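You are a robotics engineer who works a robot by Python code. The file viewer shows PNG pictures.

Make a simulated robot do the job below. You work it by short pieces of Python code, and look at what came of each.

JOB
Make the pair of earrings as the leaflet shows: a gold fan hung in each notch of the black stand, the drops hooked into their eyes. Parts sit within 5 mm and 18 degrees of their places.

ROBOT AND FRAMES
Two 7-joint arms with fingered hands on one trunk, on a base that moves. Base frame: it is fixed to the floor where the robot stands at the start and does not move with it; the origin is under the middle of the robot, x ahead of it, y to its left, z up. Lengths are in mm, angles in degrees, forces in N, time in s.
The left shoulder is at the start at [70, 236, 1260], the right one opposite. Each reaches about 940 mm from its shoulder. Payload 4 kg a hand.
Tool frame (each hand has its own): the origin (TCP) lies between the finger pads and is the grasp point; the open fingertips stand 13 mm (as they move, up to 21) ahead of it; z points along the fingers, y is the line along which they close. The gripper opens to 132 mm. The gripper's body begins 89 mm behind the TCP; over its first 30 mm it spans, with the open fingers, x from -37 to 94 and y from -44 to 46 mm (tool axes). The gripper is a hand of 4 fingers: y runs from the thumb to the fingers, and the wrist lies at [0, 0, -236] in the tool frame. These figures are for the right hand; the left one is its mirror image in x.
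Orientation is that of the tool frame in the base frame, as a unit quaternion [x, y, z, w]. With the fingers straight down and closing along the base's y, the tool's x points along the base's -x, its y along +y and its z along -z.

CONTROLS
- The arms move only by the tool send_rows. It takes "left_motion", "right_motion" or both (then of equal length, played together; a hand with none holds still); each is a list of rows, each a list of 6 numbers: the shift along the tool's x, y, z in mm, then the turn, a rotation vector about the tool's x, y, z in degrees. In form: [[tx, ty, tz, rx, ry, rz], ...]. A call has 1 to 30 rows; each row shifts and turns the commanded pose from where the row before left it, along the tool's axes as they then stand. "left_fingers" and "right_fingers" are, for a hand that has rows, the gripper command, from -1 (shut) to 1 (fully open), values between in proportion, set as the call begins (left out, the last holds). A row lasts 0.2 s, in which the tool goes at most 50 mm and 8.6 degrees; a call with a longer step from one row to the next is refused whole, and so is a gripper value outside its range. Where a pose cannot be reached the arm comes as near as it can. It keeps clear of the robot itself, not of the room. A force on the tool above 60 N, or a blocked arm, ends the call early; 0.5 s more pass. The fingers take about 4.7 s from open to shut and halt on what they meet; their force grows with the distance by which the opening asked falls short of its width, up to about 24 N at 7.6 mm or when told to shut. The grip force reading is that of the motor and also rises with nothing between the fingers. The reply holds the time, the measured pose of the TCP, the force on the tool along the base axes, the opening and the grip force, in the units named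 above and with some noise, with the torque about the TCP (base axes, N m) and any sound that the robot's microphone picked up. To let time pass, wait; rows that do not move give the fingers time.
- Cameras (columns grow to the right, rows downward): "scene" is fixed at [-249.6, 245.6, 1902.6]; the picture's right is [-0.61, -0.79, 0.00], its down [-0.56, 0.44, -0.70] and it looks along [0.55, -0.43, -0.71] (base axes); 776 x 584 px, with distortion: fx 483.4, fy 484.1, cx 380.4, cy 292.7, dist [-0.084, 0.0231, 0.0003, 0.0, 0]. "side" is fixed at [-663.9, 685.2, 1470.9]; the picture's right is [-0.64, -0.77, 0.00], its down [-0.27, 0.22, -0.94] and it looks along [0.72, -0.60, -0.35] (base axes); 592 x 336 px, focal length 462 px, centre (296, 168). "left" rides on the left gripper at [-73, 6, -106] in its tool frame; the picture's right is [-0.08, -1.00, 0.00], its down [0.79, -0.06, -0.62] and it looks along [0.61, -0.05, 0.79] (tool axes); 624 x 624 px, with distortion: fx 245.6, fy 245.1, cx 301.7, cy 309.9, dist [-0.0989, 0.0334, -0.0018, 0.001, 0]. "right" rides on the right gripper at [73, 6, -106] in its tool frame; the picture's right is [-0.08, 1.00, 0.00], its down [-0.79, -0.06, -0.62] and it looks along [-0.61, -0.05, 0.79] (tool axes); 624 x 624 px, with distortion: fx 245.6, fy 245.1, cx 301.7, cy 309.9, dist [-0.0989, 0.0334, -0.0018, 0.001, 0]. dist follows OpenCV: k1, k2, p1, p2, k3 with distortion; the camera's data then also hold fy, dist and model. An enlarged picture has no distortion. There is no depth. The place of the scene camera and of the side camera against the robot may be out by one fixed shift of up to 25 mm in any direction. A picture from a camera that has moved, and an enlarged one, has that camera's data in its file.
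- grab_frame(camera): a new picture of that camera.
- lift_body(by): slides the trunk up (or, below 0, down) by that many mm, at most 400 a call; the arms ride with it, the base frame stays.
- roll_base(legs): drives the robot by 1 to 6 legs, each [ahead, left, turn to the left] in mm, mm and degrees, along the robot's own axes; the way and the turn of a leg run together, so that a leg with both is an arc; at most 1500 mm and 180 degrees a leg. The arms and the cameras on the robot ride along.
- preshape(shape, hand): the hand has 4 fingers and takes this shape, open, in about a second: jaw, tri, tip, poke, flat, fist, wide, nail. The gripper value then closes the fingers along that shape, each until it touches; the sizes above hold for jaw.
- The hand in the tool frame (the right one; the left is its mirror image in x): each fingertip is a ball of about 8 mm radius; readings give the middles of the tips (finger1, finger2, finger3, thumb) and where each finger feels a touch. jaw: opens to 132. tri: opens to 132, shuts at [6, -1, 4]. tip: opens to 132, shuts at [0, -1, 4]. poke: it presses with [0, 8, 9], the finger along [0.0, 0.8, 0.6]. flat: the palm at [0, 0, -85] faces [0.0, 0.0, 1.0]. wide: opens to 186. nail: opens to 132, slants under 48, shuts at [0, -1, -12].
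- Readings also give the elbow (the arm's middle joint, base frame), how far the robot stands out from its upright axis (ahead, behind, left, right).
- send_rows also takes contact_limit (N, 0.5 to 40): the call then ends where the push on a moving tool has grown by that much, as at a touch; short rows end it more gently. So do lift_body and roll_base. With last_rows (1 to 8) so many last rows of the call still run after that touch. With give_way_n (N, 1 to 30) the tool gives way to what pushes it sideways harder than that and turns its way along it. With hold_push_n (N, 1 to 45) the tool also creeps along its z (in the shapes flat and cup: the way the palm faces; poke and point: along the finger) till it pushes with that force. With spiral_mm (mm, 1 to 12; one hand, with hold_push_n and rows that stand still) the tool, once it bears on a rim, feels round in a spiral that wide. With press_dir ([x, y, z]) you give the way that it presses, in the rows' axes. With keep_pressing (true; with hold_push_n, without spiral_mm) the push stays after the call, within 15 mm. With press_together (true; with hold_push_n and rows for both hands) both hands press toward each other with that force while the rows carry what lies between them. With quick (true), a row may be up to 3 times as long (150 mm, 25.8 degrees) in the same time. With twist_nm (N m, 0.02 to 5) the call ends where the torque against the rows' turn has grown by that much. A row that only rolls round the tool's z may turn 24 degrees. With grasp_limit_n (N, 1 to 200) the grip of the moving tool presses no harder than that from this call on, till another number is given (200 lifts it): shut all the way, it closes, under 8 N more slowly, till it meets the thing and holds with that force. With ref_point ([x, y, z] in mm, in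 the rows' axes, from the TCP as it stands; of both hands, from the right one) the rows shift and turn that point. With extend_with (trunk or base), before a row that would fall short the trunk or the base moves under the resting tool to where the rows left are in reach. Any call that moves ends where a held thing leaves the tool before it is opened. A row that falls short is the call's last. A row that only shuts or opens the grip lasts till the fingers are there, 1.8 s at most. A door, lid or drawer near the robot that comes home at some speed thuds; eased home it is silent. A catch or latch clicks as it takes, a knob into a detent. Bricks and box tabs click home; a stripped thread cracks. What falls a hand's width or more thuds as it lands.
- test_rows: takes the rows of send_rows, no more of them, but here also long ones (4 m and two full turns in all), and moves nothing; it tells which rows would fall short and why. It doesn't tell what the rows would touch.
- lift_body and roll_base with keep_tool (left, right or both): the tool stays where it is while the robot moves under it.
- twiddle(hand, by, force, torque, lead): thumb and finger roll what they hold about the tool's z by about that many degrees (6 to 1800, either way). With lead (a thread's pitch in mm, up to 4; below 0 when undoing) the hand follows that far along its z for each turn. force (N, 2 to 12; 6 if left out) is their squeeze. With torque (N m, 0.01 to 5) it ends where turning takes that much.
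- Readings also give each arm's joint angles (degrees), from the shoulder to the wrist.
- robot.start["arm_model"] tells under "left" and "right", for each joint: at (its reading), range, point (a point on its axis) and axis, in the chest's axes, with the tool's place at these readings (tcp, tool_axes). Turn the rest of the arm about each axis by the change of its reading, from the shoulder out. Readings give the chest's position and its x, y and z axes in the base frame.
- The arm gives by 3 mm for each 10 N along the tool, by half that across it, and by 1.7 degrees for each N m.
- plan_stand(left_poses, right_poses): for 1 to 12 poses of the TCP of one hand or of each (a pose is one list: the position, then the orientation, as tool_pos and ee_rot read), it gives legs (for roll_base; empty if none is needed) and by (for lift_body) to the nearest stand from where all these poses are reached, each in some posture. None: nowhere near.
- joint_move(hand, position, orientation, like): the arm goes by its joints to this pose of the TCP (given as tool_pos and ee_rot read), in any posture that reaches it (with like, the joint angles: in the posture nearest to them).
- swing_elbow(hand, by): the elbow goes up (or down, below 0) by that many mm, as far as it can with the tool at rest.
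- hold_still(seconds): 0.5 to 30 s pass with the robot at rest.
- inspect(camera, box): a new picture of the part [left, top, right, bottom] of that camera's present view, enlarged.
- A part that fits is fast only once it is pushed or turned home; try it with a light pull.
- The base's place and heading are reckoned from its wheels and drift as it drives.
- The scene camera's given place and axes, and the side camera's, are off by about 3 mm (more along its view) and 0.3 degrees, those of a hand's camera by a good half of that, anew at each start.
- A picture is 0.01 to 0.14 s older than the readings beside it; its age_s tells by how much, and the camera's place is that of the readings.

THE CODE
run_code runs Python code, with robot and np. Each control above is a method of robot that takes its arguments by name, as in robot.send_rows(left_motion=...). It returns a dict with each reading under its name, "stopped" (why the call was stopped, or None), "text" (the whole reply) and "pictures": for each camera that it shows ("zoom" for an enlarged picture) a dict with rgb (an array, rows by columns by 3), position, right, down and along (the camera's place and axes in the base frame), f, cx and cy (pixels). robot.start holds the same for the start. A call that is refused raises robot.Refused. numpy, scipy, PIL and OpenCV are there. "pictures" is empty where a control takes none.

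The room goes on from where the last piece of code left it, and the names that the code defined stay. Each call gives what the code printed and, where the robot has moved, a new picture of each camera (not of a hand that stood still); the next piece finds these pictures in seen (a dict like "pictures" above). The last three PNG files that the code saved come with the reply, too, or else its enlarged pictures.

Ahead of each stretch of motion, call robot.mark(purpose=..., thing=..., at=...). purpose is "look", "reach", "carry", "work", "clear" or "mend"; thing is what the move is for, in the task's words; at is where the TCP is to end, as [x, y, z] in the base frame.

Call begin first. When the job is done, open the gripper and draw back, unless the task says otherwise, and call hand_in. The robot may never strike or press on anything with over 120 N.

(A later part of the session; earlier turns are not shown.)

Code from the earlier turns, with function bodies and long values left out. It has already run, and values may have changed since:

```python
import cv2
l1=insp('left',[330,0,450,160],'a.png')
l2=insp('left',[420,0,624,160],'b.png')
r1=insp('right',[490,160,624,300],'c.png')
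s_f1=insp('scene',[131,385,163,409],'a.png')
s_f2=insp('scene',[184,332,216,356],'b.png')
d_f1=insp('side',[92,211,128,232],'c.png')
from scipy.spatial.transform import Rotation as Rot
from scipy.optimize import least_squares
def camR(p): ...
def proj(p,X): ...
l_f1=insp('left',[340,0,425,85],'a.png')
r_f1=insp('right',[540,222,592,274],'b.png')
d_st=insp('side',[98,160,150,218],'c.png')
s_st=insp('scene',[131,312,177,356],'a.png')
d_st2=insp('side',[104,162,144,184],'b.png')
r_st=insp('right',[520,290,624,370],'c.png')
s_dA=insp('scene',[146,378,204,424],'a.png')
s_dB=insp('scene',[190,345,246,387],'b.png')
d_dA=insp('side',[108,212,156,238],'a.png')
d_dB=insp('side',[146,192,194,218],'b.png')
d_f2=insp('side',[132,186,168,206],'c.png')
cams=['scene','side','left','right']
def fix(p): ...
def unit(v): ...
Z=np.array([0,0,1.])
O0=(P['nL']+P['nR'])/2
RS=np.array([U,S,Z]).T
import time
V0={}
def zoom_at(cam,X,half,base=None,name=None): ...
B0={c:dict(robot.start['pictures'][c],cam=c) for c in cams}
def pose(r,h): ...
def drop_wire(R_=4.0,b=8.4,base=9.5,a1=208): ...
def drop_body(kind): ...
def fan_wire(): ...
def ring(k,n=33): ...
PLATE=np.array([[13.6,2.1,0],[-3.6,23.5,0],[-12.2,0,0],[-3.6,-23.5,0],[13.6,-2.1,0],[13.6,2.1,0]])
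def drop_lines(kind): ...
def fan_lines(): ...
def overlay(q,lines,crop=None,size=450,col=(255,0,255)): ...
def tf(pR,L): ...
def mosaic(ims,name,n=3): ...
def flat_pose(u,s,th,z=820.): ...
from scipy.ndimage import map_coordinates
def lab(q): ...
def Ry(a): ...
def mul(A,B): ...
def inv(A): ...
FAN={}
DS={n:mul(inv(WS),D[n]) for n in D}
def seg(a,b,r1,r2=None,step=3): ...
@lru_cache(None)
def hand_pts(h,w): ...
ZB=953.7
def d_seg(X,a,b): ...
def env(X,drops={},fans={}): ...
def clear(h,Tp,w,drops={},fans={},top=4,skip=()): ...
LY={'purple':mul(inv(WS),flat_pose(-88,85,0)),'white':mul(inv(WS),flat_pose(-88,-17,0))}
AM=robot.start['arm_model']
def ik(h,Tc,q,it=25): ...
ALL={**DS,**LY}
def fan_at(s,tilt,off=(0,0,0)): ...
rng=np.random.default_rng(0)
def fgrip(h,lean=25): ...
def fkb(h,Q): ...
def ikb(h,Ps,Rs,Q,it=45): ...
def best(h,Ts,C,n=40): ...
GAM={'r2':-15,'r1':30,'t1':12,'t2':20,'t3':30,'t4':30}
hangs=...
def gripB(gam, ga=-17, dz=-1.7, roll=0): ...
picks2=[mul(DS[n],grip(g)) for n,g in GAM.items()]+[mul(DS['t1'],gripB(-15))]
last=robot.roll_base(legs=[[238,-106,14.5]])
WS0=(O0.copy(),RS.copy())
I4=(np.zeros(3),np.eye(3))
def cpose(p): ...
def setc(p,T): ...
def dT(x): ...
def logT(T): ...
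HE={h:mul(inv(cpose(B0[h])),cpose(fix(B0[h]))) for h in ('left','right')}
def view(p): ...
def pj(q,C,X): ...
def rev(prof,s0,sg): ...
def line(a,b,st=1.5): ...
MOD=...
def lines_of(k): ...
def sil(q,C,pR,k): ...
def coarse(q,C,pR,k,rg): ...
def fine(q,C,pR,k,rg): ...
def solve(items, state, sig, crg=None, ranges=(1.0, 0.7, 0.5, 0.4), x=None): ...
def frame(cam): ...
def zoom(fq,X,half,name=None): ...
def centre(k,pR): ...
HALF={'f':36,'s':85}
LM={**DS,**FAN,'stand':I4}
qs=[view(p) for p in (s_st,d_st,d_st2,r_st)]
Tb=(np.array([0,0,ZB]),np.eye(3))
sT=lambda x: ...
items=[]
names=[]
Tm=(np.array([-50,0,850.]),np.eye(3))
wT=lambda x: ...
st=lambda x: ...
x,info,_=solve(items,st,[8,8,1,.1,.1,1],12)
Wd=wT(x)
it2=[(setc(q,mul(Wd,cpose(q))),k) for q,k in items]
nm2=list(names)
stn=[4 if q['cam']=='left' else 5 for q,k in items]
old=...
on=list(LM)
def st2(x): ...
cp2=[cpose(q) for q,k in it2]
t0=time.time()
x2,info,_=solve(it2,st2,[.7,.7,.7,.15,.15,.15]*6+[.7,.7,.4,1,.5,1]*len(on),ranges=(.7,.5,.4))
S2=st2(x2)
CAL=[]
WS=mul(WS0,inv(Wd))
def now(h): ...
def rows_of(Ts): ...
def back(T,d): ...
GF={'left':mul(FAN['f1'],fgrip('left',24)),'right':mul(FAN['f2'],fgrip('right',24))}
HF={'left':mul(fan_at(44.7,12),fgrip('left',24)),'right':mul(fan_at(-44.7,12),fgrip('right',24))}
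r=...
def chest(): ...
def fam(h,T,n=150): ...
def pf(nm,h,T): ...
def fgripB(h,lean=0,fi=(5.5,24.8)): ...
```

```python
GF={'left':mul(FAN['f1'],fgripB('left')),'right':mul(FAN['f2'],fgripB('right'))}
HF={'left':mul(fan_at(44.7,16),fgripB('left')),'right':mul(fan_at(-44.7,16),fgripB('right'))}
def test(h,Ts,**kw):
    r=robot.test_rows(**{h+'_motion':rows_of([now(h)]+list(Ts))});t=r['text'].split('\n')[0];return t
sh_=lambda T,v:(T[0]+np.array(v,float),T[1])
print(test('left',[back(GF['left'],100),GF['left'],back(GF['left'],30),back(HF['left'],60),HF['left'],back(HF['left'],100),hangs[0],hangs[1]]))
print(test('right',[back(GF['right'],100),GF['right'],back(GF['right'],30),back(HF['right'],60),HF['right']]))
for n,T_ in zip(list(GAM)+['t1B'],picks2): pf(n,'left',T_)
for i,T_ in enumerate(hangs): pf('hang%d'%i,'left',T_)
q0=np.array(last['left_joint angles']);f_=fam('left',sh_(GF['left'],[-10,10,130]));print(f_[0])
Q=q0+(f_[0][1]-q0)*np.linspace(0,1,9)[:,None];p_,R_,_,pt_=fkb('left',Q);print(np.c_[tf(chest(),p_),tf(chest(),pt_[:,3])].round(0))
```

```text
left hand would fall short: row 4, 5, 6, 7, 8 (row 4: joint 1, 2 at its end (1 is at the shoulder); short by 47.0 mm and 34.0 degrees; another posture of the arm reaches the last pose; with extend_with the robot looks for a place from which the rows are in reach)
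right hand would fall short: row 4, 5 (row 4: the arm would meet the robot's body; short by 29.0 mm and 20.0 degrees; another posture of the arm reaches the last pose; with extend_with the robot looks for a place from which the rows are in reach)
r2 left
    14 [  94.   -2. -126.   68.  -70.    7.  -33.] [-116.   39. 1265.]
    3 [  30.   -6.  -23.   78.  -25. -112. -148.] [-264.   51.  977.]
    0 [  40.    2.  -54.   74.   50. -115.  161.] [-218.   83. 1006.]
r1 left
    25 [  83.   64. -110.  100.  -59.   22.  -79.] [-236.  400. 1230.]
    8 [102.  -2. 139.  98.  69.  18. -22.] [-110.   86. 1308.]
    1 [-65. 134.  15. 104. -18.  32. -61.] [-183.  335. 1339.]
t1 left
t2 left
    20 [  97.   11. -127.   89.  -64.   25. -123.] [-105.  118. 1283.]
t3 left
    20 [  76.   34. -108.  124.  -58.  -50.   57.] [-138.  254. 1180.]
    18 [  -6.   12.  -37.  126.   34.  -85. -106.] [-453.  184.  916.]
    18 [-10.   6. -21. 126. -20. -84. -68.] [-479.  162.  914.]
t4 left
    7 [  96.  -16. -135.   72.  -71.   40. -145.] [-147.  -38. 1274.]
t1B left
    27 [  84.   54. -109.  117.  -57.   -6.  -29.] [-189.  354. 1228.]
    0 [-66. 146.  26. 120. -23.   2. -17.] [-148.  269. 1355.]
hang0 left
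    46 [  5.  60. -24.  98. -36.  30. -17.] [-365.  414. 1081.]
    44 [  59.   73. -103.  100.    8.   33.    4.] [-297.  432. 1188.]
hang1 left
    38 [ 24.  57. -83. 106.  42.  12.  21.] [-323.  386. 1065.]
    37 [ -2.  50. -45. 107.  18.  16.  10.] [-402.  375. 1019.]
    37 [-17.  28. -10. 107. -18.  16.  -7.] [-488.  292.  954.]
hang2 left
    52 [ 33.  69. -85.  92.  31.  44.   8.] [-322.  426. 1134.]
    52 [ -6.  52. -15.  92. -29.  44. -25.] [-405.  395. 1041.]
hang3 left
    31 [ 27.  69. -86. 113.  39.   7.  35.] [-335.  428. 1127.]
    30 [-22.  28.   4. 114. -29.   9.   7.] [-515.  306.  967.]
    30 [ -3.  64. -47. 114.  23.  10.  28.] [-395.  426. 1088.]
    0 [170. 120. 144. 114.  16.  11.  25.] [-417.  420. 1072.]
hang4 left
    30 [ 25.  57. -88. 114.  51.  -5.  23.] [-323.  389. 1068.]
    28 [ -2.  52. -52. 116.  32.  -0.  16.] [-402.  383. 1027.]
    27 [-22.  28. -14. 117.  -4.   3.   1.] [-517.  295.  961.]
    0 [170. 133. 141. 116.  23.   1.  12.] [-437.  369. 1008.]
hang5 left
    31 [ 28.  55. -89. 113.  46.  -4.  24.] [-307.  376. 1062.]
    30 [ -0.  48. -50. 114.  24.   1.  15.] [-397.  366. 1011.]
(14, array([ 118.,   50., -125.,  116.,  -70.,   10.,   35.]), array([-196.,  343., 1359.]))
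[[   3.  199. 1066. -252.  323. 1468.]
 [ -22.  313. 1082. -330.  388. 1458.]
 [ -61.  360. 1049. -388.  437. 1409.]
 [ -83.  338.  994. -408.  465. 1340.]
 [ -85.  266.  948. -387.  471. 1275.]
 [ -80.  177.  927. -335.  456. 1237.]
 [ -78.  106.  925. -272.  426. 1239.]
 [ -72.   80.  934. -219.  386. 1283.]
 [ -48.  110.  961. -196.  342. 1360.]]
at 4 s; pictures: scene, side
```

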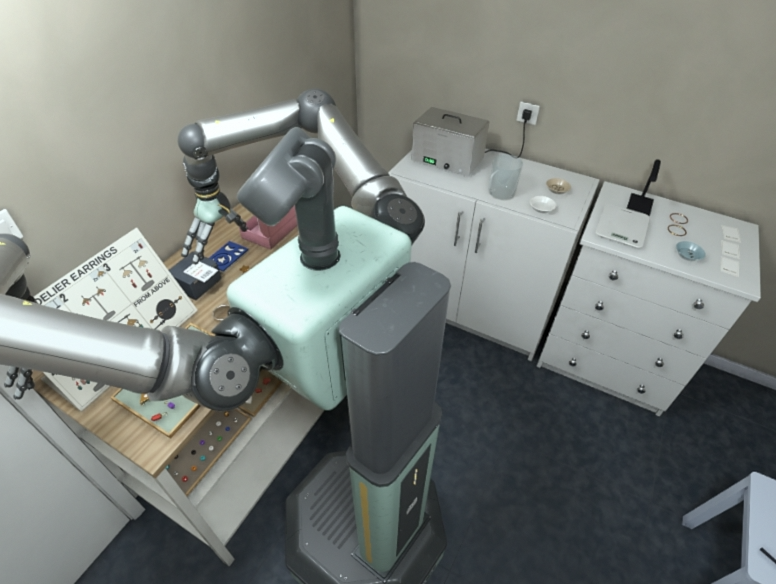

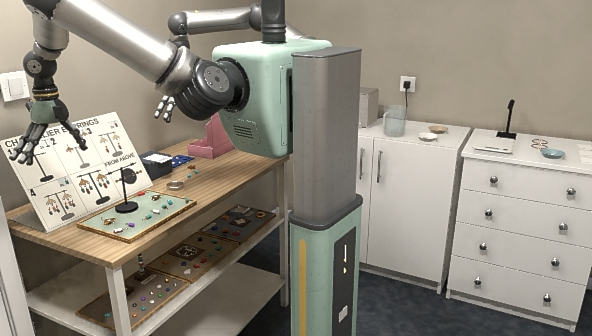

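```python
h='right'
for tilt in (12,16,22):
  for d in (0,25):
    H_=mul(fan_at(-44.7,tilt),fgripB(h))
    print(tilt,d,test(h,[back(GF[h],100),GF[h],back(GF[h],30),sh_(H_,[-d,-15,-10]),sh_(H_,[8,0,0])])[:150])
for off in ([-15,45,190],[-10,30,170]):
    f_=fam('left',sh_(GF['left'],off));print(f_[:2])
    Q=q0+(f_[0][1]-q0)*np.linspace(0,1,11)[:,None];p_,R_,_,pt_=fkb('left',Q)
    for p,R in zip(p_,R_): T_=mul(chest(),(p,R));print(T_[0].round(0),clear('left',T_,132,top=1))
```

```text
12 0 right hand would fall short: row 4, 5 (row 4: joint 2, 5 at its end (1 is at the shoulder); short by 13.0 mm and 15.0 degrees; another posture of the 
12 25 right hand would fall short: row 4, 5 (row 4: joint 2, 5 at its end (1 is at the shoulder); short by 16.0 mm and 19.0 degrees; another posture of the 
16 0 right hand would fall short: row 4, 5 (row 4: joint 2, 5 at its end (1 is at the shoulder); short by 11.0 mm and 11.0 degrees; another posture of the 
16 25 right hand would fall short: row 4, 5 (row 4: joint 2, 5 at its end (1 is at the shoulder); short by 14.0 mm and 15.0 degrees; another posture of the 
22 0 right hand would fall short: row 4, 5 (row 4: joint 2, 5 at its end (1 is at the shoulder); short by 6.0 mm and 6.0 degrees; another posture of the ar
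22 25 right hand would fall short: row 4, 5 (row 4: joint 2, 5 at its end (1 is at the shoulder); short by 10.0 mm and 10.0 degrees; another posture of the 
[(13, array([-38., 134.,  31., 119., -60.,  22.,  34.]), array([-244.,  337., 1447.])), (12, array([ 133.,   53., -133.,  118.,  -72.,   18.,   31.]), array([-235.,  363., 1400.]))]
[   3.  199. 1066.] [(115.5, 'thumb', 'bar')]
[  -3.  195. 1060.] [(107.4, 'thumb', 'bar')]
[  -8.  190. 1054.] [(103.8, 'thumb', 'bar')]
[ -14.  185. 1048.] [(104.3, 'thumb', 'bar')]
[ -20.  181. 1043.] [(108.1, 'thumb', 'bar')]
[ -26.  176. 1037.] [(114.1, 'thumb', 'bar')]
[ -32.  171. 1032.] [(121.5, 'thumb', 'bar')]
[ -39.  167. 1027.] [(129.4, 'thumb', 'bar')]
[ -45.  162. 1022.] [(136.9, 'finger', 'bar')]
[ -51.  158. 1018.] [(122.6, 'finger', 'bar')]
[ -58.  153. 1014.] [(108.1, 'spare', 'bar')]
[(13, array([ 130.,   50., -134.,  117.,  -68.,   17.,   34.]), array([-220.,  348., 1399.])), (11, array([-42., 136.,  34., 118., -58.,  20.,  36.]), array([-226.,  327., 1436.]))]
[   3.  199. 1066.] [(115.5, 'thumb', 'bar')]
[ -17.  296. 1087.] [(202.1, 'thumb', 'bar')]
[ -50.  349. 1073.] [(214.5, 'thumb', 'leaflet')]
[ -75.  353. 1034.] [(207.0, 'thumb', 'leaflet')]
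[-84. 315. 992.] [(178.3, 'finger', 'table')]
[-82. 249. 963.] [(146.1, 'finger', 'table')]
[-78. 175. 951.] [(116.5, 'thumb', 'rim')]
[-78. 114. 951.] [(72.2, 'thumb', 'bar')]
[-77.  82. 958.] [(49.9, 'thumb', 'bar')]
[-69.  87. 971.] [(63.3, 'thumb', 'bar')]
[-49. 130. 999.] [(89.7, 'finger', 'bar')]
at 4 s; pictures: scene, side
```

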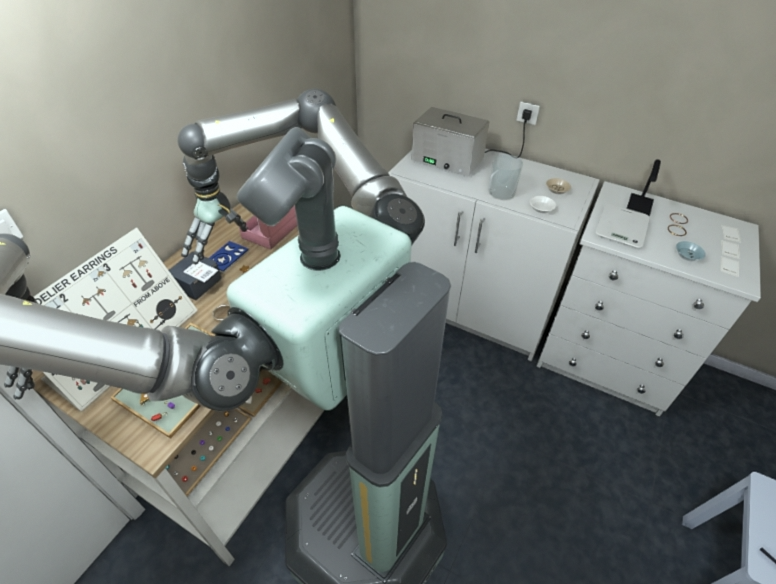

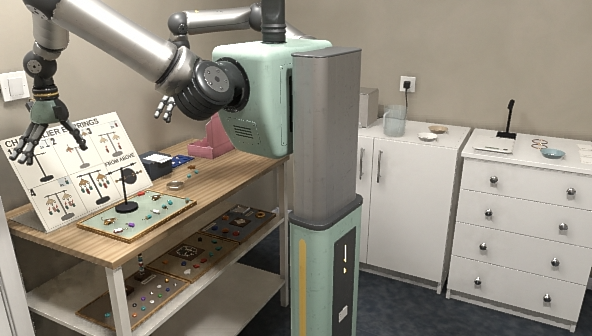

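```python
def mark(pu,th,T): robot.mark(purpose=pu,thing=th,at=[round(float(v),1) for v in mul(WS,T)[0]])
def show(h):
    T=now(h);print(h,'t',last['time'],'stop',last['stopped'],'pos',T[0],'w',last[h+'_grip_width'],'gf',last[h+'_gripper_force'],'F',np.array(last[h+'_ft_force'])@WS[1],'q',np.round(last[h+'_joint angles']),'tips',last[h+'_fingertips'][1],last[h+'_fingertips'][3])
    ex=[l for l in last['text'].split('\n') if l.split(':')[0] not in robot.start]
    if ex: print(ex)
def jmove(h,T,like):
    global last
    B=mul(WS,T);last=robot.joint_move(hand=h,position=[float(v) for v in B[0]],orientation=[float(v) for v in Rot.from_matrix(B[1]).as_quat()],like=[float(v) for v in like]);show(h)
T_=sh_(GF['left'],[-10,30,170])
q,e,el=ik('left',mul(inv(chest()),T_),[105,70,-115,117,-50,5,25]);print(q,e,tf(chest(),el))
Q=q0+(q-q0)*np.linspace(0,1,11)[:,None];p_,R_,_,pt_=fkb('left',Q)
mc=min(clear('left',mul(chest(),(p,R)),132,top=1)[0] for p,R in zip(p_,R_));print(mc)
if mc[0]>35:
    mark('reach','left gold fan',GF['left']);jmove('left',T_,q)
    print(test('left',[back(GF['left'],50),GF['left'],back(GF['left'],30),sh_(HF['left'],[-20,15,-10]),sh_(HF['left'],[8,0,0]),back(HF['left'],40)]))
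```

```text
[ 118.83   54.83 -118.31  115.72  -79.03   12.76   31.51] 4.887798843917911e-13 [-213.57  363.53 1355.76]
(89.6, 'finger', 'bar')
left t 11.4 stop None pos [-48.7  134.5  998.19] w 131.8 gf 0.1 F [ 0.59 -0.14 -0.3 ] q [ 120.   55. -119.  117.  -79.   13.   32.] tips [0.1, 74.3, 4.6] [0.5, -76.5, 4.8]
every row is in reach
at 11 s; pictures: scene, left, side
```

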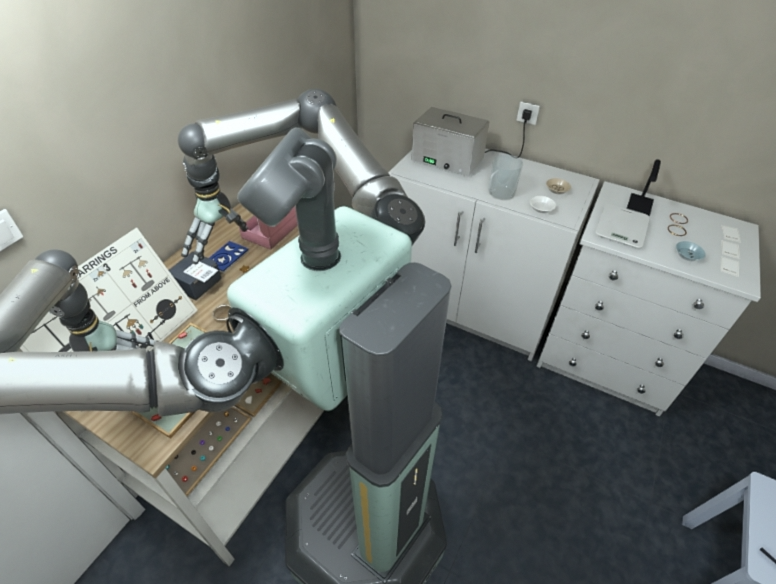

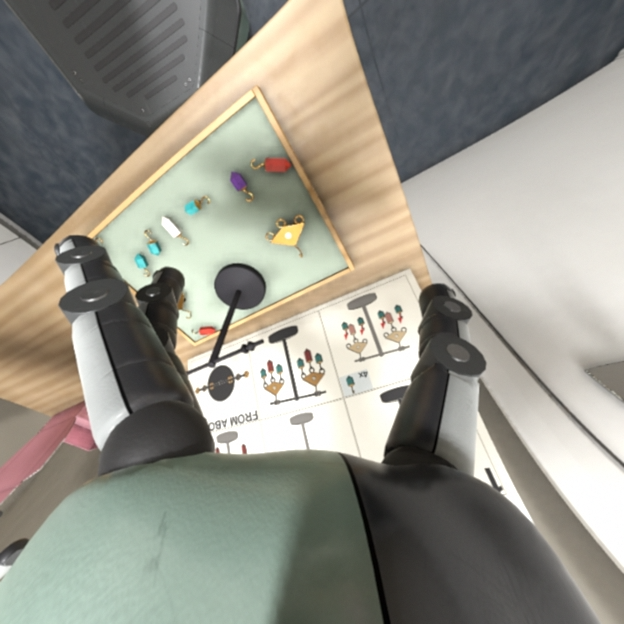

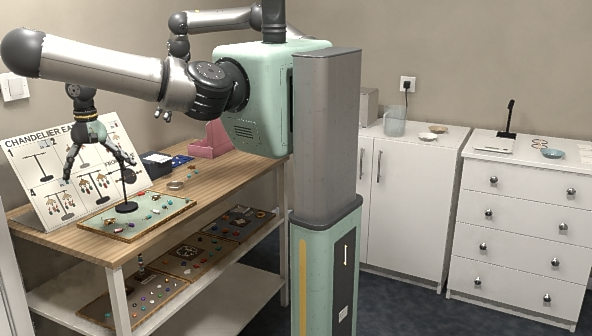

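```python
def occl(fq,X,r=0):
    # is the sight line from this camera to X blocked by a hand?
    o=fq['position'];m=1e9
    for h in ('left','right'):
        for k,pts in hand_pts(h,int(round(last[h+'_grip_width']))).items():
            if h==fq['cam'] and k in('cam','wrist'): continue
            m=min(m,(d_seg(tf(now(h),pts[:,:3]),o,X)-pts[:,3]).min())
    return m<r
def visible(fq,X,mg=15):
    C=cpose(fq);c=(X-C[0])@C[1]
    if c[2]<20 or np.hypot(*c[:2])/c[2]>1.8: return False
    uv=proj(fq,X)[0];H,W=np.asarray(fq['rgb']).shape[:2]
    return mg<uv[0]<W-mg and mg<uv[1]<H-mg
def grab_lm(fq,ns=None):
    its=[];nn=[]
    for n in (ns or LM):
        c=centre(n[0],LM[n])
        if visible(fq,c) and (n=='stand' or not occl(fq,c,3)): its.append((zoom(fq,c,HALF.get(n[0],24)+4),n[0]));nn.append(n)
    return its,nn
def pinfo(nn,info): print(' '.join('%s/%s:%.2f,%s'%(n,i[0],i[2],i[3]) for n,i in zip(nn,info)))
def locate(h,ns=None,crg=5,name=None):
    fq=frame(h);its,nn=grab_lm(fq,ns);C0=cpose(fq)
    st=lambda x:[(mul(C0,dT(x)),LM[n]) for n in nn]
    x,info,_=solve(its,st,[3,3,3,.4,.4,.4],crg);print('locate',h,x);pinfo(nn,info)
    CAL.append((h,fq['nom'],mul(C0,dT(x))))
    if name: mosaic([overlay(setc(q,C),[tf(pR,L) for L in lines_of(k)],size=300) for (q,k),(C,pR) in zip(its,st(x))],name,5)
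    return mul(C0,dT(x))
def handeye():
    global WS
    def f(x):
        W=mul(WS0,wT(x[:6]));E={'left':dT(x[6:12]),'right':dT(x[12:18])};return W,E
    def rs(x):
        W,E=f(x);return np.concatenate([logT(mul(inv(C),mul(inv(W),mul(N,E[h]))))/[.3,.3,.3,.06,.06,.06] for h,N,C in CAL]+[x/([8,8,2,.2,.2,1]+[1.3,1.3,1.8,.15,.15,.15]*2)])
    s=least_squares(rs,np.zeros(18));WS,E=f(s.x);HE.update(E)
    print('WS,HE',s.x.reshape(3,6),'rms',np.sqrt(np.mean(s.fun**2)).round(2),'sd',np.sqrt(np.diag(np.linalg.inv(s.jac.T@s.jac)))[:9])
locate('left');handeye()
def tipcheck(h,cs,name,half=95):
    T=now(h);tips=tf(T,last[h+'_fingertips']);ims=[]
    for c in cs:
        fq=frame(c)
        for i in (1,3):
            if not visible(fq,tips[i]): continue
            q=zoom(fq,tips[i],24);v=unit(tips[i]-q['position']);e1=unit(np.cross(v,[.1,.2,1]));e2=np.cross(v,e1);t=np.linspace(0,6.29,40)[:,None]
            cir=lambda r:tips[i]+r*(np.cos(t)*e1+np.sin(t)*e2)
            ims.append(overlay(q,[cir(8)],crop=cir(16),size=330))
    mosaic(ims,name,4)
tipcheck('left',['left','side','right'],'a.png')
```

```text
locate left [-0.83 -1.75 -1.52  0.15 -0.18 -0.37]
r1/le:0.93,0.04 t1/le:1.00,0.06 t2/le:0.98,0.05 t3/le:0.98,0.03 r2/le:0.98,0.03 f1/le:0.97,0.06 stand/le:0.71,0.09 purple/le:0.91,0.03 white/le:0.98,0.1
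WS,HE [[ 2.   -0.96 -0.25  0.02 -0.05  0.43]
 [-0.4   0.12 -0.14  0.01 -0.24 -0.05]
 [-0.27  0.7   1.11 -0.21  0.06  0.05]] rms 0.51 sd [0.39 0.3  0.98 0.04 0.04 0.1  0.27 0.63 0.8 ]
at 11 s; pictures: a.png
```

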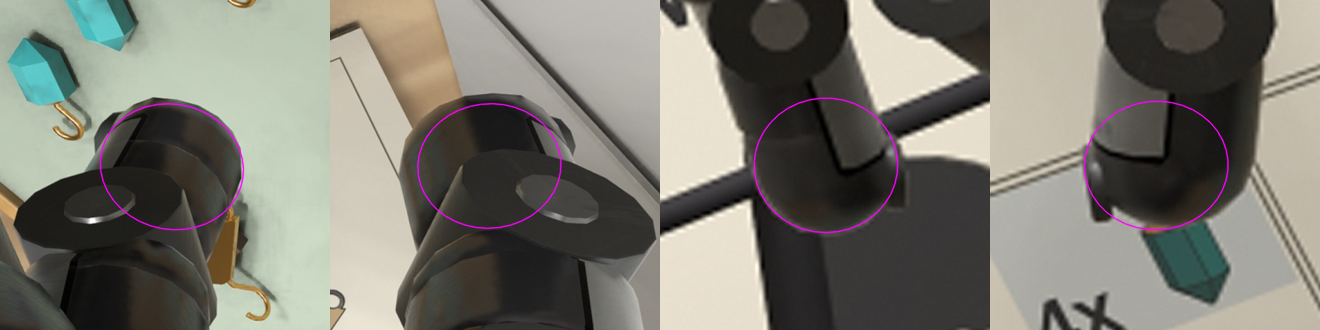

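```python
def interp(A,B,t): return A[0]+(B[0]-A[0])*t,A[1]@Rot.from_rotvec(Rot.from_matrix(A[1].T@B[1]).as_rotvec()*t).as_matrix()
def path(Ts,v=35,w=7.5,n=None,rnd=0.35,ease=True):
    # rounded corners, eased ends; v mm and w degrees a row at most
    cost=lambda A,B:max(np.linalg.norm(A[0]-B[0])/v,np.linalg.norm(logT(mul(inv(A),B))[3:])/w)
    d=[Ts[0]]
    for i in range(1,len(Ts)):
        if i<len(Ts)-1 and rnd>0:
            a=interp(Ts[i-1],Ts[i],1-rnd);b=interp(Ts[i],Ts[i+1],rnd);s=d[-1]
            d+=[interp(s,a,t) for t in np.linspace(0,1,8)[1:]]
            d+=[interp(interp(a,Ts[i],t),interp(Ts[i],b,t),t) for t in np.linspace(0,1,12)[1:]]
        else:
            s=d[-1];d+=[interp(s,Ts[i],t) for t in np.linspace(0,1,8)[1:]]
    c=np.r_[0,np.cumsum([cost(a,b)+1e-9 for a,b in zip(d[:-1],d[1:])])]
    prof=lambda m:np.minimum(1,np.minimum((np.arange(m)+1)/2.2,(m-np.arange(m))/3.2)) if ease else np.ones(m)
    m=1
    while prof(m).sum()<c[-1] or (n and m<n): m+=1
    s=np.cumsum(prof(m));s=s/s[-1]*c[-1];out=[Ts[0]]
    for x in s:
        j=min(np.searchsorted(c,x),len(c)-1);out.append(interp(d[j-1],d[j],(x-c[j-1])/(c[j]-c[j-1])))
    return out
HUNGD={};HUNGF={}
def obst(ex=()): return {**{n:T for n,T in LM.items() if n[0] in 'trpw' and n not in ex},**{n:T for n,T in HUNGD.items() if n not in ex}},{**{n:T for n,T in LM.items() if n[0]=='f' and n not in ex},**{n:T for n,T in HUNGF.items() if n not in ex}}
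def pclear(h,Ps,w0,w1=None,ex=(),skip=(),held=None,top=4):
    w1=w0 if w1 is None else w1;dr,fa=obst(ex);b={}
    for i,T in enumerate(Ps):
        w=w0+np.sign(w1-w0)*min(abs(w1-w0),5.5*i);L=clear(h,T,w,dr,fa,6,skip)
        if held:
            X=tf(mul(T,held[1]),np.vstack(lines_of(held[0])));L+=[(round(float(v.min())-.85,1),'part',e) for e,v in env(X,dr,fa).items()]
        for d,k,e in L:
            if (k,e) not in b or d<b[k,e][0]: b[k,e]=(d,i)
    return sorted((v[0],k[0],k[1],v[1]) for k,v in b.items())[:top]
def run(h,Ps,w=None,**kw):
    global last
    rows=rows_of(Ps);k=int(np.ceil(len(rows)/30));m=int(np.ceil(len(rows)/k))
    for i in range(0,len(rows),m):
        a={h+'_motion':rows[i:i+m]}
        if w is not None and i==0: a[h+'_fingers']=float(np.clip(2*w/132-1,-1,1))
        last=robot.send_rows(**a,**kw)
        if last['stopped']: break
    show(h);print('  err',logT(mul(inv(Ps[-1]),now(h))))
    return not last['stopped']
h='left';Ps=path([now(h),sh_(GF[h],[-8,12,70]),back(GF[h],20)],n=17)
c=pclear(h,Ps,132,40,ex=['f1']);print(c)
if c[0][0]>5:
    run(h,Ps,40);locate('left');handeye();tipcheck('left',['left','side','right'],'a.png')
```

```text
[(15.2, 'palm', 'bar', 17), (21.8, 'thumb', 'rim', 17), (22.0, 'finger', 'floor', 17), (22.6, 'thumb', 'floor', 17)]
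left t 15.2 stop None pos [-37.07 105.65 848.91] w 41.0 gf 0.1 F [ 1.13 -0.15  0.1 ] q [ 102.   46. -126.  108.  -62.   -1.   32.] tips [-0.2, 27.9, 5.0] [0.4, -30.7, 3.7]
["left joints allow a turn about the tool's z of: [210.0, -140.0]"]
  err [ 0.84 -1.52 -0.67  0.04  0.08  0.29]
locate left [-1.15 -1.21 -1.74  0.04  0.09  0.01]
r1/le:0.92,0.08 t1/le:0.97,0.04 f1/le:0.87,0.06 stand/le:0.03,0.09 purple/le:0.87,0.03
WS,HE [[ 2.87 -0.94 -0.28 -0.   -0.1   0.46]
 [-0.62 -0.17 -0.54  0.   -0.18 -0.07]
 [-0.04  1.25  1.54 -0.25  0.07  0.02]] rms 1.0 sd [0.34 0.25 0.98 0.03 0.03 0.1  0.24 0.62 0.79]
at 15 s; pictures: scene, left, side, a.png
```

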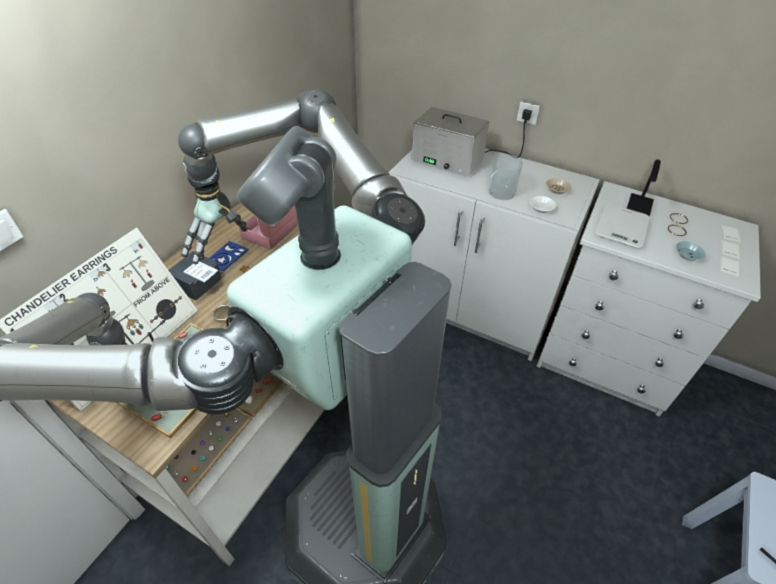

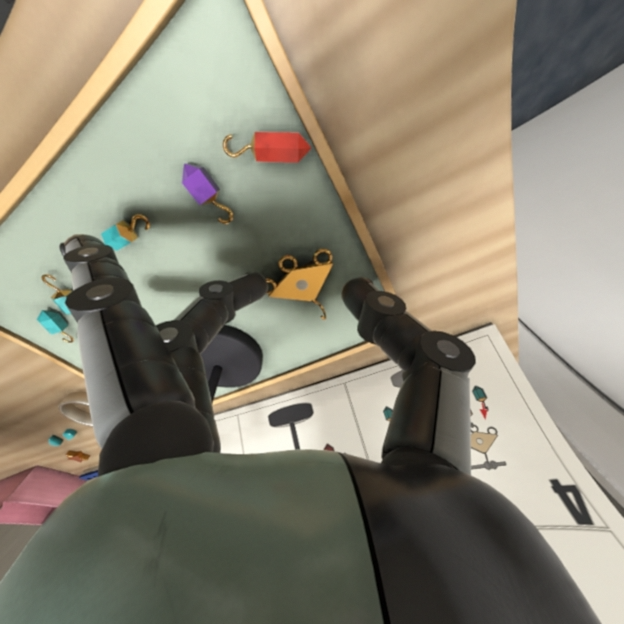

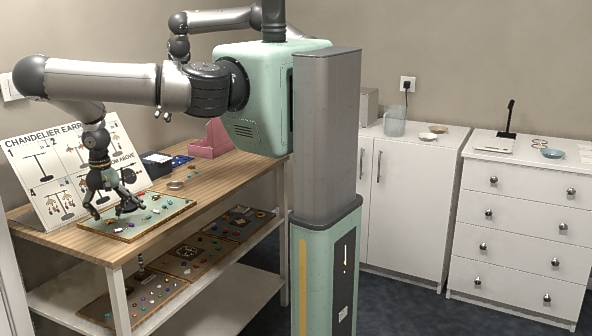

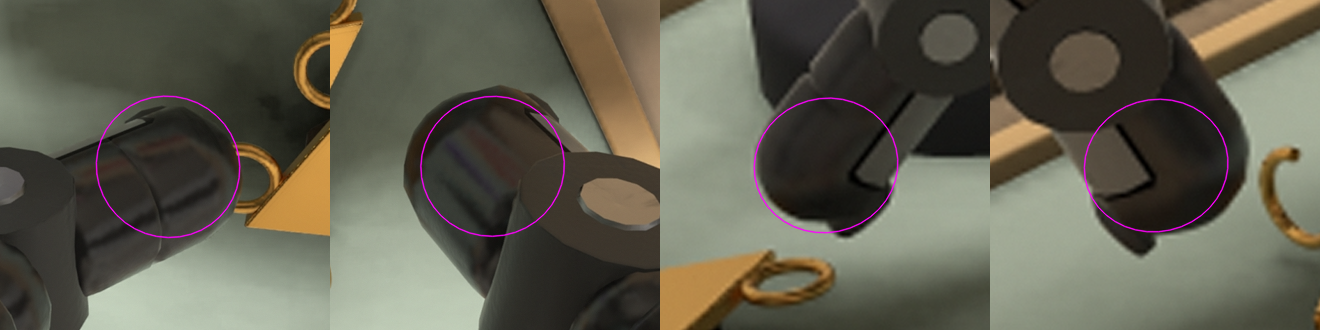

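```python
OFF={'left':I4,'right':I4}
def now(h): return mul(OFF[h],mul(inv(WS),pose(last,h)))
def view(p):
    if p['cam'] in HE: T=mul(OFF[p['cam']],mul(inv(WS),mul(cpose(p),HE[p['cam']])))
    else: T=mul(FIXC[p['cam']],mul(inv(WS0),cpose(fix(p))))
    q=setc(p,T);q['nom']=cpose(p);return q
FIXC={'scene':wT(x2[0:6]),'side':wT(x2[6:12])}
def reloc(h,ns=None,crg=4,name=None):
    C=locate(h,ns,crg,name);old=now(h);OFF[h]=mul(C,inv(mul(inv(WS),mul(CAL[-1][1],HE[h]))));print('  tcp shift',now(h)[0]-old[0],'total',now(h)[0]-mul(inv(WS),pose(last,h))[0])
reloc('left',['r1','t1','f1','purple'])
G=sh_(GF[h],[0,0,0.5])
print(logT(mul(inv(G),now(h))))
run(h,path([now(h),G],v=7),contact_limit=4)
reloc('left',['r1','t1','f1','purple']);print(logT(mul(inv(G),now(h))))
tipcheck('left',['left','side','right'],'a.png')
```

```text
locate left [-0.6  -0.58 -0.91 -0.03  0.08  0.01]
r1/le:0.92,0.08 t1/le:0.97,0.05 f1/le:0.87,0.08 purple/le:0.87,0.06
  tcp shift [-1.04  0.12  0.4 ] total [-1.04  0.12  0.4 ]
[ -0.74  -0.54 -20.63   0.09   0.05   0.29]
left t 16.8 stop None pos [-39.94 103.92 827.96] w 41.0 gf 0.0 F [ 0.11 -1.02  0.2 ] q [  99.   46. -126.  106.  -60.   -2.   31.] tips [-0.2, 27.9, 5.0] [0.4, -30.7, 3.7]
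["left joints allow a turn about the tool's z of: [210.0, -140.0]"]
  err [-0.55  1.57  0.77  0.09  0.05  0.29]
locate left [-0.9   2.85 -0.68  0.02  0.12  0.08]
r1/le:0.93,0.07 f1/le:0.97,0.05 purple/le:0.88,0.06
  tcp shift [ 1.21 -1.44  2.28] total [ 0.19 -1.3   2.68]
[ 1.27  2.05 -1.51  0.23  0.02  0.27]
at 17 s; pictures: scene, left, side, a.png
```

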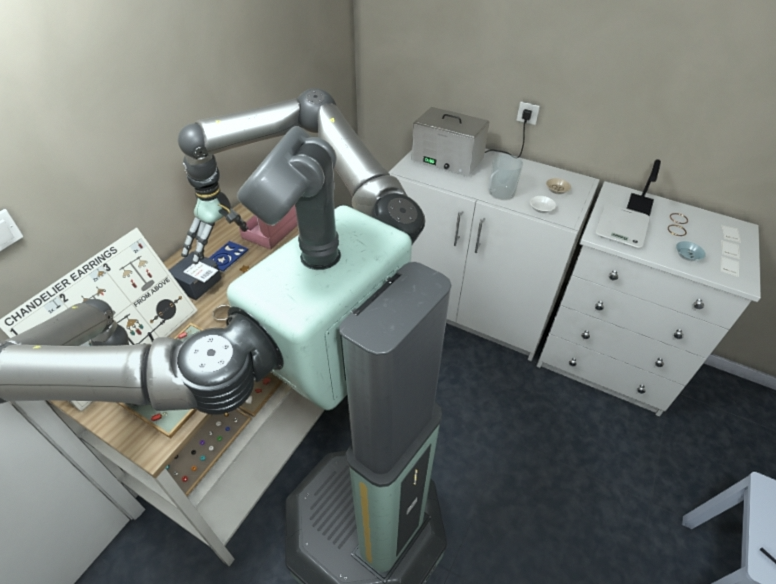

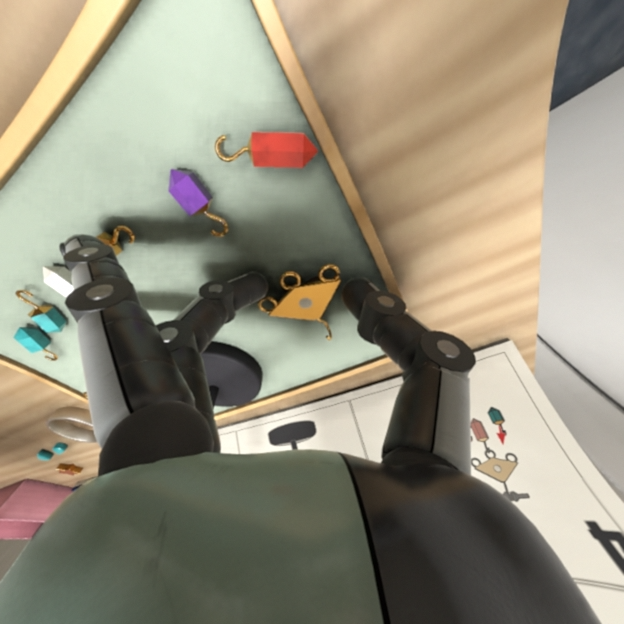

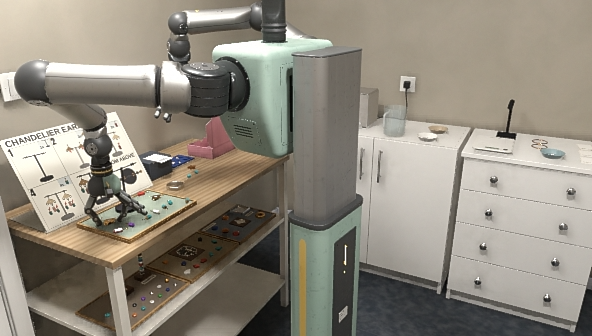

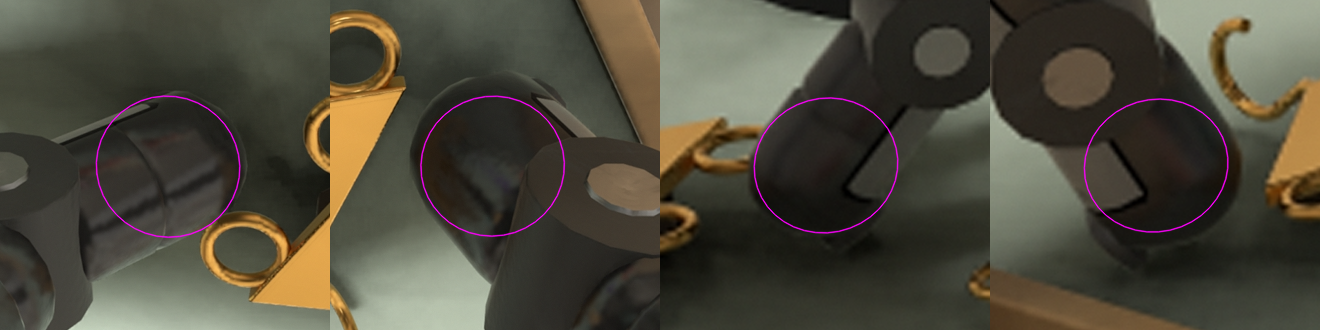

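```python
for i in range(3):
    r=robot.grab_frame(camera='left');print(r.get('time'),r.get('left_tool_pos'),r['pictures']['left']['position'],r['pictures']['left']['age_s'],r.get('left_fingertips'))
print(r['text'],last['left_tool_pos'],CAL[-1][1][0])
reloc('left',['r1','f1','purple']);print(logT(mul(inv(G),now(h))))
tipcheck('left',['left','side'],'a.png')
```

```text
None None [574.4 319.2 933.5] 0.132 None
None None [574.4 319.2 933.5] 0.132 None
None None [574.4 319.2 933.5] 0.132 None
taken [648.2, 308.9, 827.3] [574.4 319.2 933.5]
locate left [-0.06  0.05  0.    0.02  0.02  0.02]
r1/le:0.92,0.06 f1/le:0.97,0.06 purple/le:0.85,0.05
  tcp shift [ 0.   -0.02  0.01] total [ 0.19 -1.31  2.68]
[ 1.28  2.06 -1.51  0.26  0.01  0.28]
at 17 s; pictures: a.png
```

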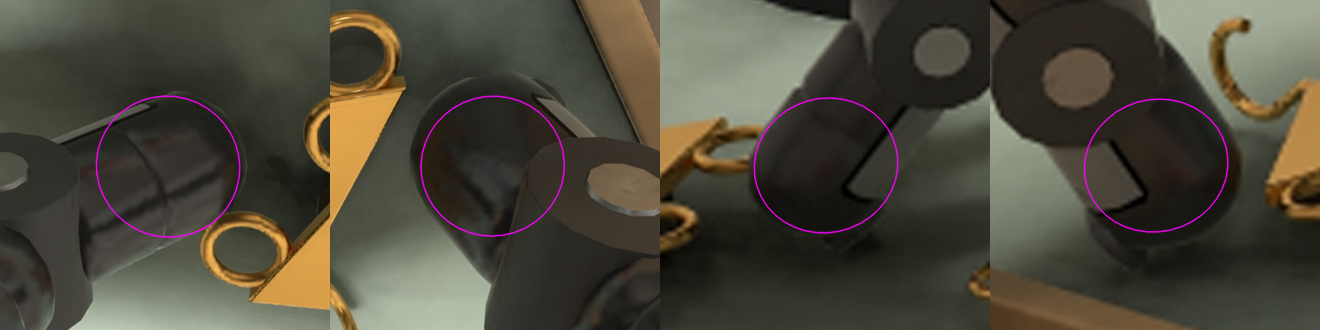

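```python
time.sleep(0.4)
reloc('left',['r1','f1','purple'])
if np.linalg.norm(now(h)[0]-mul(inv(WS),pose(last,h))[0])>2:
    last=robot.hold_still(seconds=0.5);show(h)
    reloc('left',['r1','f1','purple'])
print(logT(mul(inv(G),now(h))))
tipcheck('left',['left','side'],'a.png')
```

```text
locate left [-0.03  0.04  0.01  0.02  0.01  0.01]
r1/le:0.93,0.06 f1/le:0.97,0.06 purple/le:0.86,0.06
  tcp shift [ 0.   -0.01 -0.  ] total [ 0.2  -1.32  2.68]
left t 17.3 stop None pos [-38.48 102.02 830.74] w 41.0 gf 0.0 F [ 0.26 -0.66 -0.3 ] q [  99.   46. -126.  106.  -60.   -2.   31.] tips [-0.2, 27.9, 5.0] [0.4, -30.7, 3.7]
['left_mean force: [-0.05, 0.11, 0.08]', 'right_mean force: [-0.25, -0.1, -0.19]']
locate left [ 0.18 -1.68  1.47 -0.    0.02  0.08]
r1/le:0.93,0.06 f1/le:0.97,0.06 purple/le:0.88,0.07
  tcp shift [-0.22  0.43 -2.19] total [-0.02 -0.89  0.49]
[ 1.31  2.05  0.18  0.34 -0.02  0.33]
at 17 s; pictures: scene, side, a.png
```

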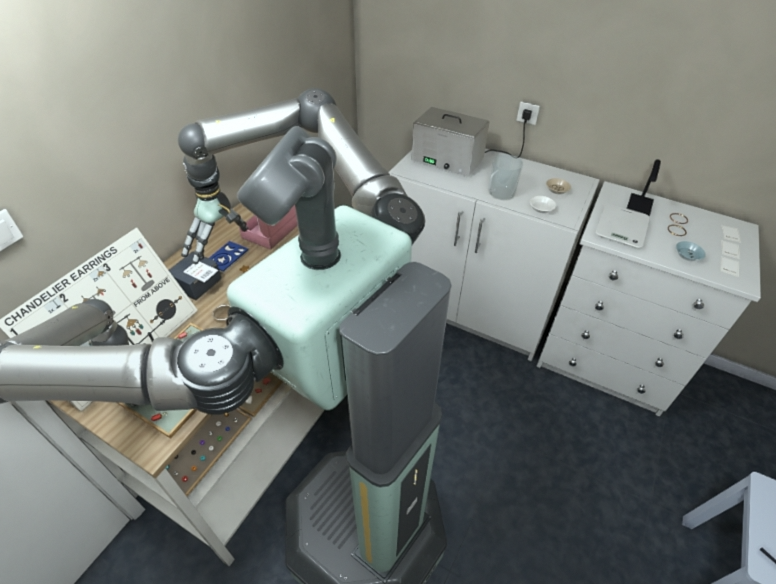

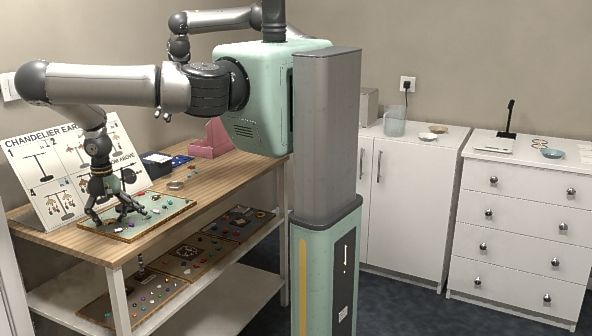

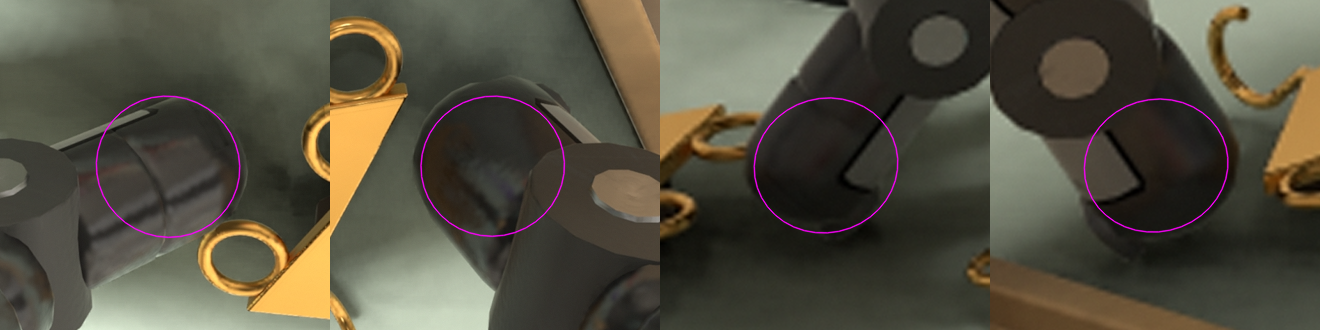

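```python
CAL=CAL[:3]+[CAL[-1]]
def settle(Ps,n=2): return Ps+[Ps[-1]]*n
G2=mul(G,(np.array([0,0.35,0]),np.eye(3)))
run(h,settle([now(h),G2],5),0,grasp_limit_n=6)
def fit_part(k,T0,cs,sig=(2,2,2,6,6,6),crg=3,name=None,half=None,ranges=(1.0,.7,.5,.4)):
    its=[]
    for c in cs:
        fq=frame(c)
        if visible(fq,centre(k,T0)): its.append((zoom(fq,centre(k,T0),half or HALF.get(k,24)+3),k))
    Cc=(np.array([-14. if k!='f' else 0,0,0]),np.eye(3));mk=lambda x:mul(T0,mul(mul(Cc,dT(x)),inv(Cc)))
    cp=[cpose(q) for q,_ in its]
    x,info,_=solve(its,lambda x:[(c,mk(x)) for c in cp],sig,crg,ranges);T=mk(x);print('fit',k,x);pinfo([k]*len(its),info)
    if name: mosaic([overlay(q,[tf(T,L) for L in lines_of(k)],size=480) for q,_ in its],name,len(its))
    return T
reloc('left',['r1','purple','t3'])
Tf=fit_part('f',FAN['f1'],['left','side'],name='a.png')
print('tips in fan',tf(mul(inv(Tf),now(h)),last['left_fingertips'])[[1,3]])
```

```text
left t 18.9 stop None pos [-39.81 105.97 828.67] w 24.8 gf 3.1 F [-0.78 -0.32  2.1 ] q [  98.   47. -123.  106.  -62.   -3.   31.] tips [0.2, 17.8, 3.9] [0.1, -19.8, 2.4]
['left_mean force: [0.1, 0.22, 0.45]', 'left_touch: [-, [-0.4, 14.9, 11.1], -, [-2.2, -11.8, 3.5]]', 'right_mean force: [0.08, -0.01, 0.19]', "left joints allow a turn about the tool's z of: [210.0, -140.0]"]
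  err [-1.62 -0.53  0.06  0.23 -0.   -0.37]
locate left [ 0.44  0.06 -0.2  -0.08 -0.08 -0.14]
r1/le:0.93,0.09 purple/le:0.90,0.06 t3/le:0.98,0.03
  tcp shift [0.18 0.15 0.3 ] total [ 0.16 -0.74  0.81]
fit f [ 1.83 -2.64 -2.92 -0.1  -3.46  0.87]
f/le:0.28,0.14 f/si:0.28,0.12
tips in fan [[-20.71  -5.08   5.69]
 [  1.14  25.55   5.99]]
at 19 s; pictures: scene, left, side, a.png
```

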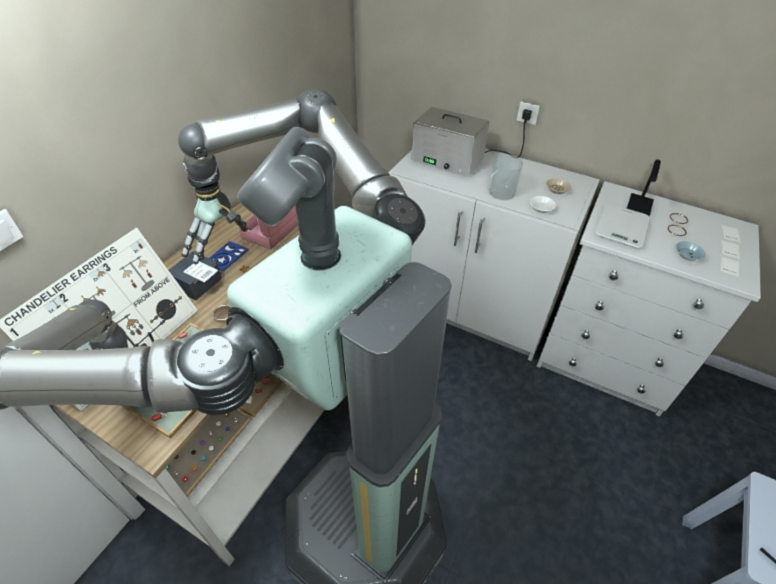

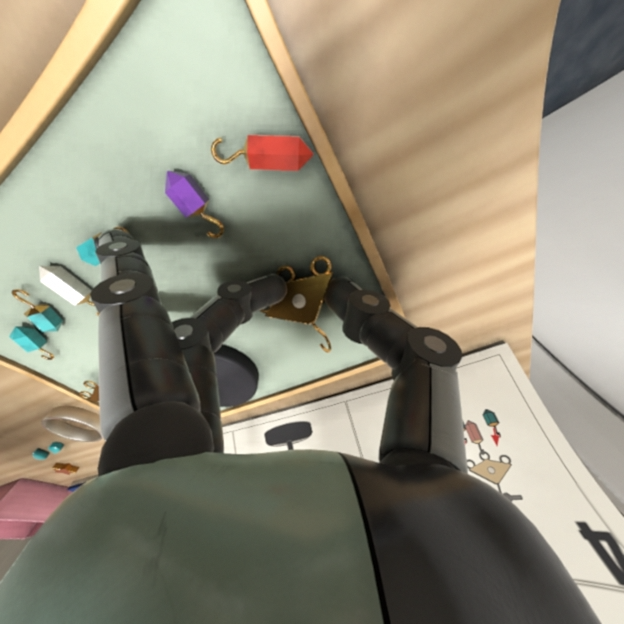

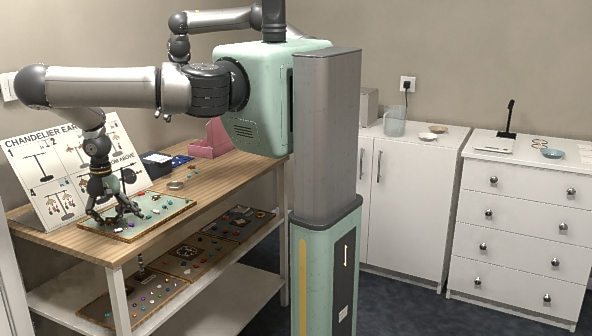

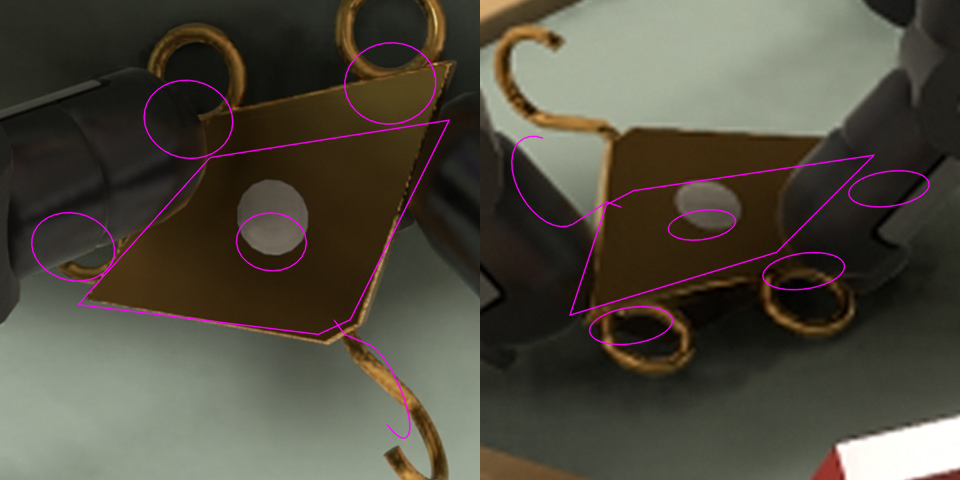

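```python
print(last['text'])
ax=unit([0.82,-0.575,0])
T0=mul(FAN['f1'],(np.array([-1,-1,2.]),Rot.from_rotvec(ax*np.radians(25)).as_matrix()))
Tf=fit_part('f',T0,['left','side','right'],sig=(3,3,3,10,10,10),crg=4,name='a.png',ranges=(2,2,1.5,1,.7,.5))
print(logT(mul(inv(FAN['f1']),Tf)))
print('tips in fan',tf(mul(inv(Tf),now(h)),last['left_fingertips'])[[1,3]],tf(mul(inv(Tf),now(h)),[[-0.4, 14.9, 11.1],[-2.2, -11.8, 3.5]]))
print('ring low z',[tf(Tf,ring(k))[:,2].min() for k in 'ABC'],'tips',tf(now(h),last['left_fingertips']))
fq=frame('side');q=zoom(fq,Tf[0],60,'b.png')
```

```text
time: 18.9
left_tool_pos: [646.2, 311.4, 827.9]
left_ee_rot: [0.995, -0.102, 0.002, 0.0]
left_ft_force: [-0.6, -0.6, 2.1]
left_mean force: [0.1, 0.22, 0.45]
left_torque: [-0.02, -0.02, -0.01]
left_grip_width: 24.8
left_gripper_force: 3.1
left_shape: tip
left_fingertips: [[-22.3, 90.0, -1.5], [0.2, 17.8, 3.9], [22.8, 90.0, -2.0], [0.1, -19.8, 2.4]]
left_touch: [-, [-0.4, 14.9, 11.1], -, [-2.2, -11.8, 3.5]]
left_joint angles: [97.6, 46.8, -123.2, 106.2, -61.9, -2.8, 30.9]
left_elbow: [448.0, 464.1, 1277.9]
right_tool_pos: [805.3, -41.8, 1066.7]
right_ee_rot: [-0.127, 0.992, -0.001, -0.001]
right_ft_force: [0.4, 0.4, 0.4]
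right_mean force: [0.08, -0.01, 0.19]
right_torque: [0.0, -0.02, 0.0]
right_grip_width: 131.8
right_gripper_force: 0.1
right_shape: tip
right_fingertips: [[22.7, 102.6, -12.3], [0.0, 74.0, 4.9], [-23.1, 103.6, -12.5], [-0.1, -75.5, 3.7]]
right_joint angles: [114.9, 22.3, -105.2, 92.4, -83.9, 22.6, 68.3]
right_elbow: [694.8, -309.4, 1394.6]
left joints allow a turn about the tool's z of: [210.0, -140.0]
trunk travel left (down, up): [-739.0, 201.0]
robot x, y, heading: [249.1, -76.9, 14.5]
stands out: [599.0, 288.0, 554.0, 413.0]
chest position: [250.7, -75.1, 1260.0]
chest axes: [[0.9677, 0.2522, -0.0037], [-0.2522, 0.9677, -0.0007], [0.0034, 0.0016, 1.0]]
fit f [ -1.68   0.16  -2.99 -10.82  -6.21   7.27]
f/le:0.46,0.17 f/si:0.42,0.18
[ -1.91   0.25  -1.06   8.78 -21.62   4.67]
tips in fan [[-15.39  -5.96   9.93]
 [  6.52  22.45  -1.41]] [[-16.85  -4.36   2.45]
 [ -0.13  17.81   0.75]]
ring low z [np.float64(819.7234785441004), np.float64(814.4747617414387), np.float64(814.3963043022297)] tips [[-109.11   44.71  830.17]
 [ -49.56   91.36  825.03]
 [ -71.99   19.1   830.83]
 [ -28.29  122.36  826.62]]
at 19 s; pictures: a.png, b.png
```

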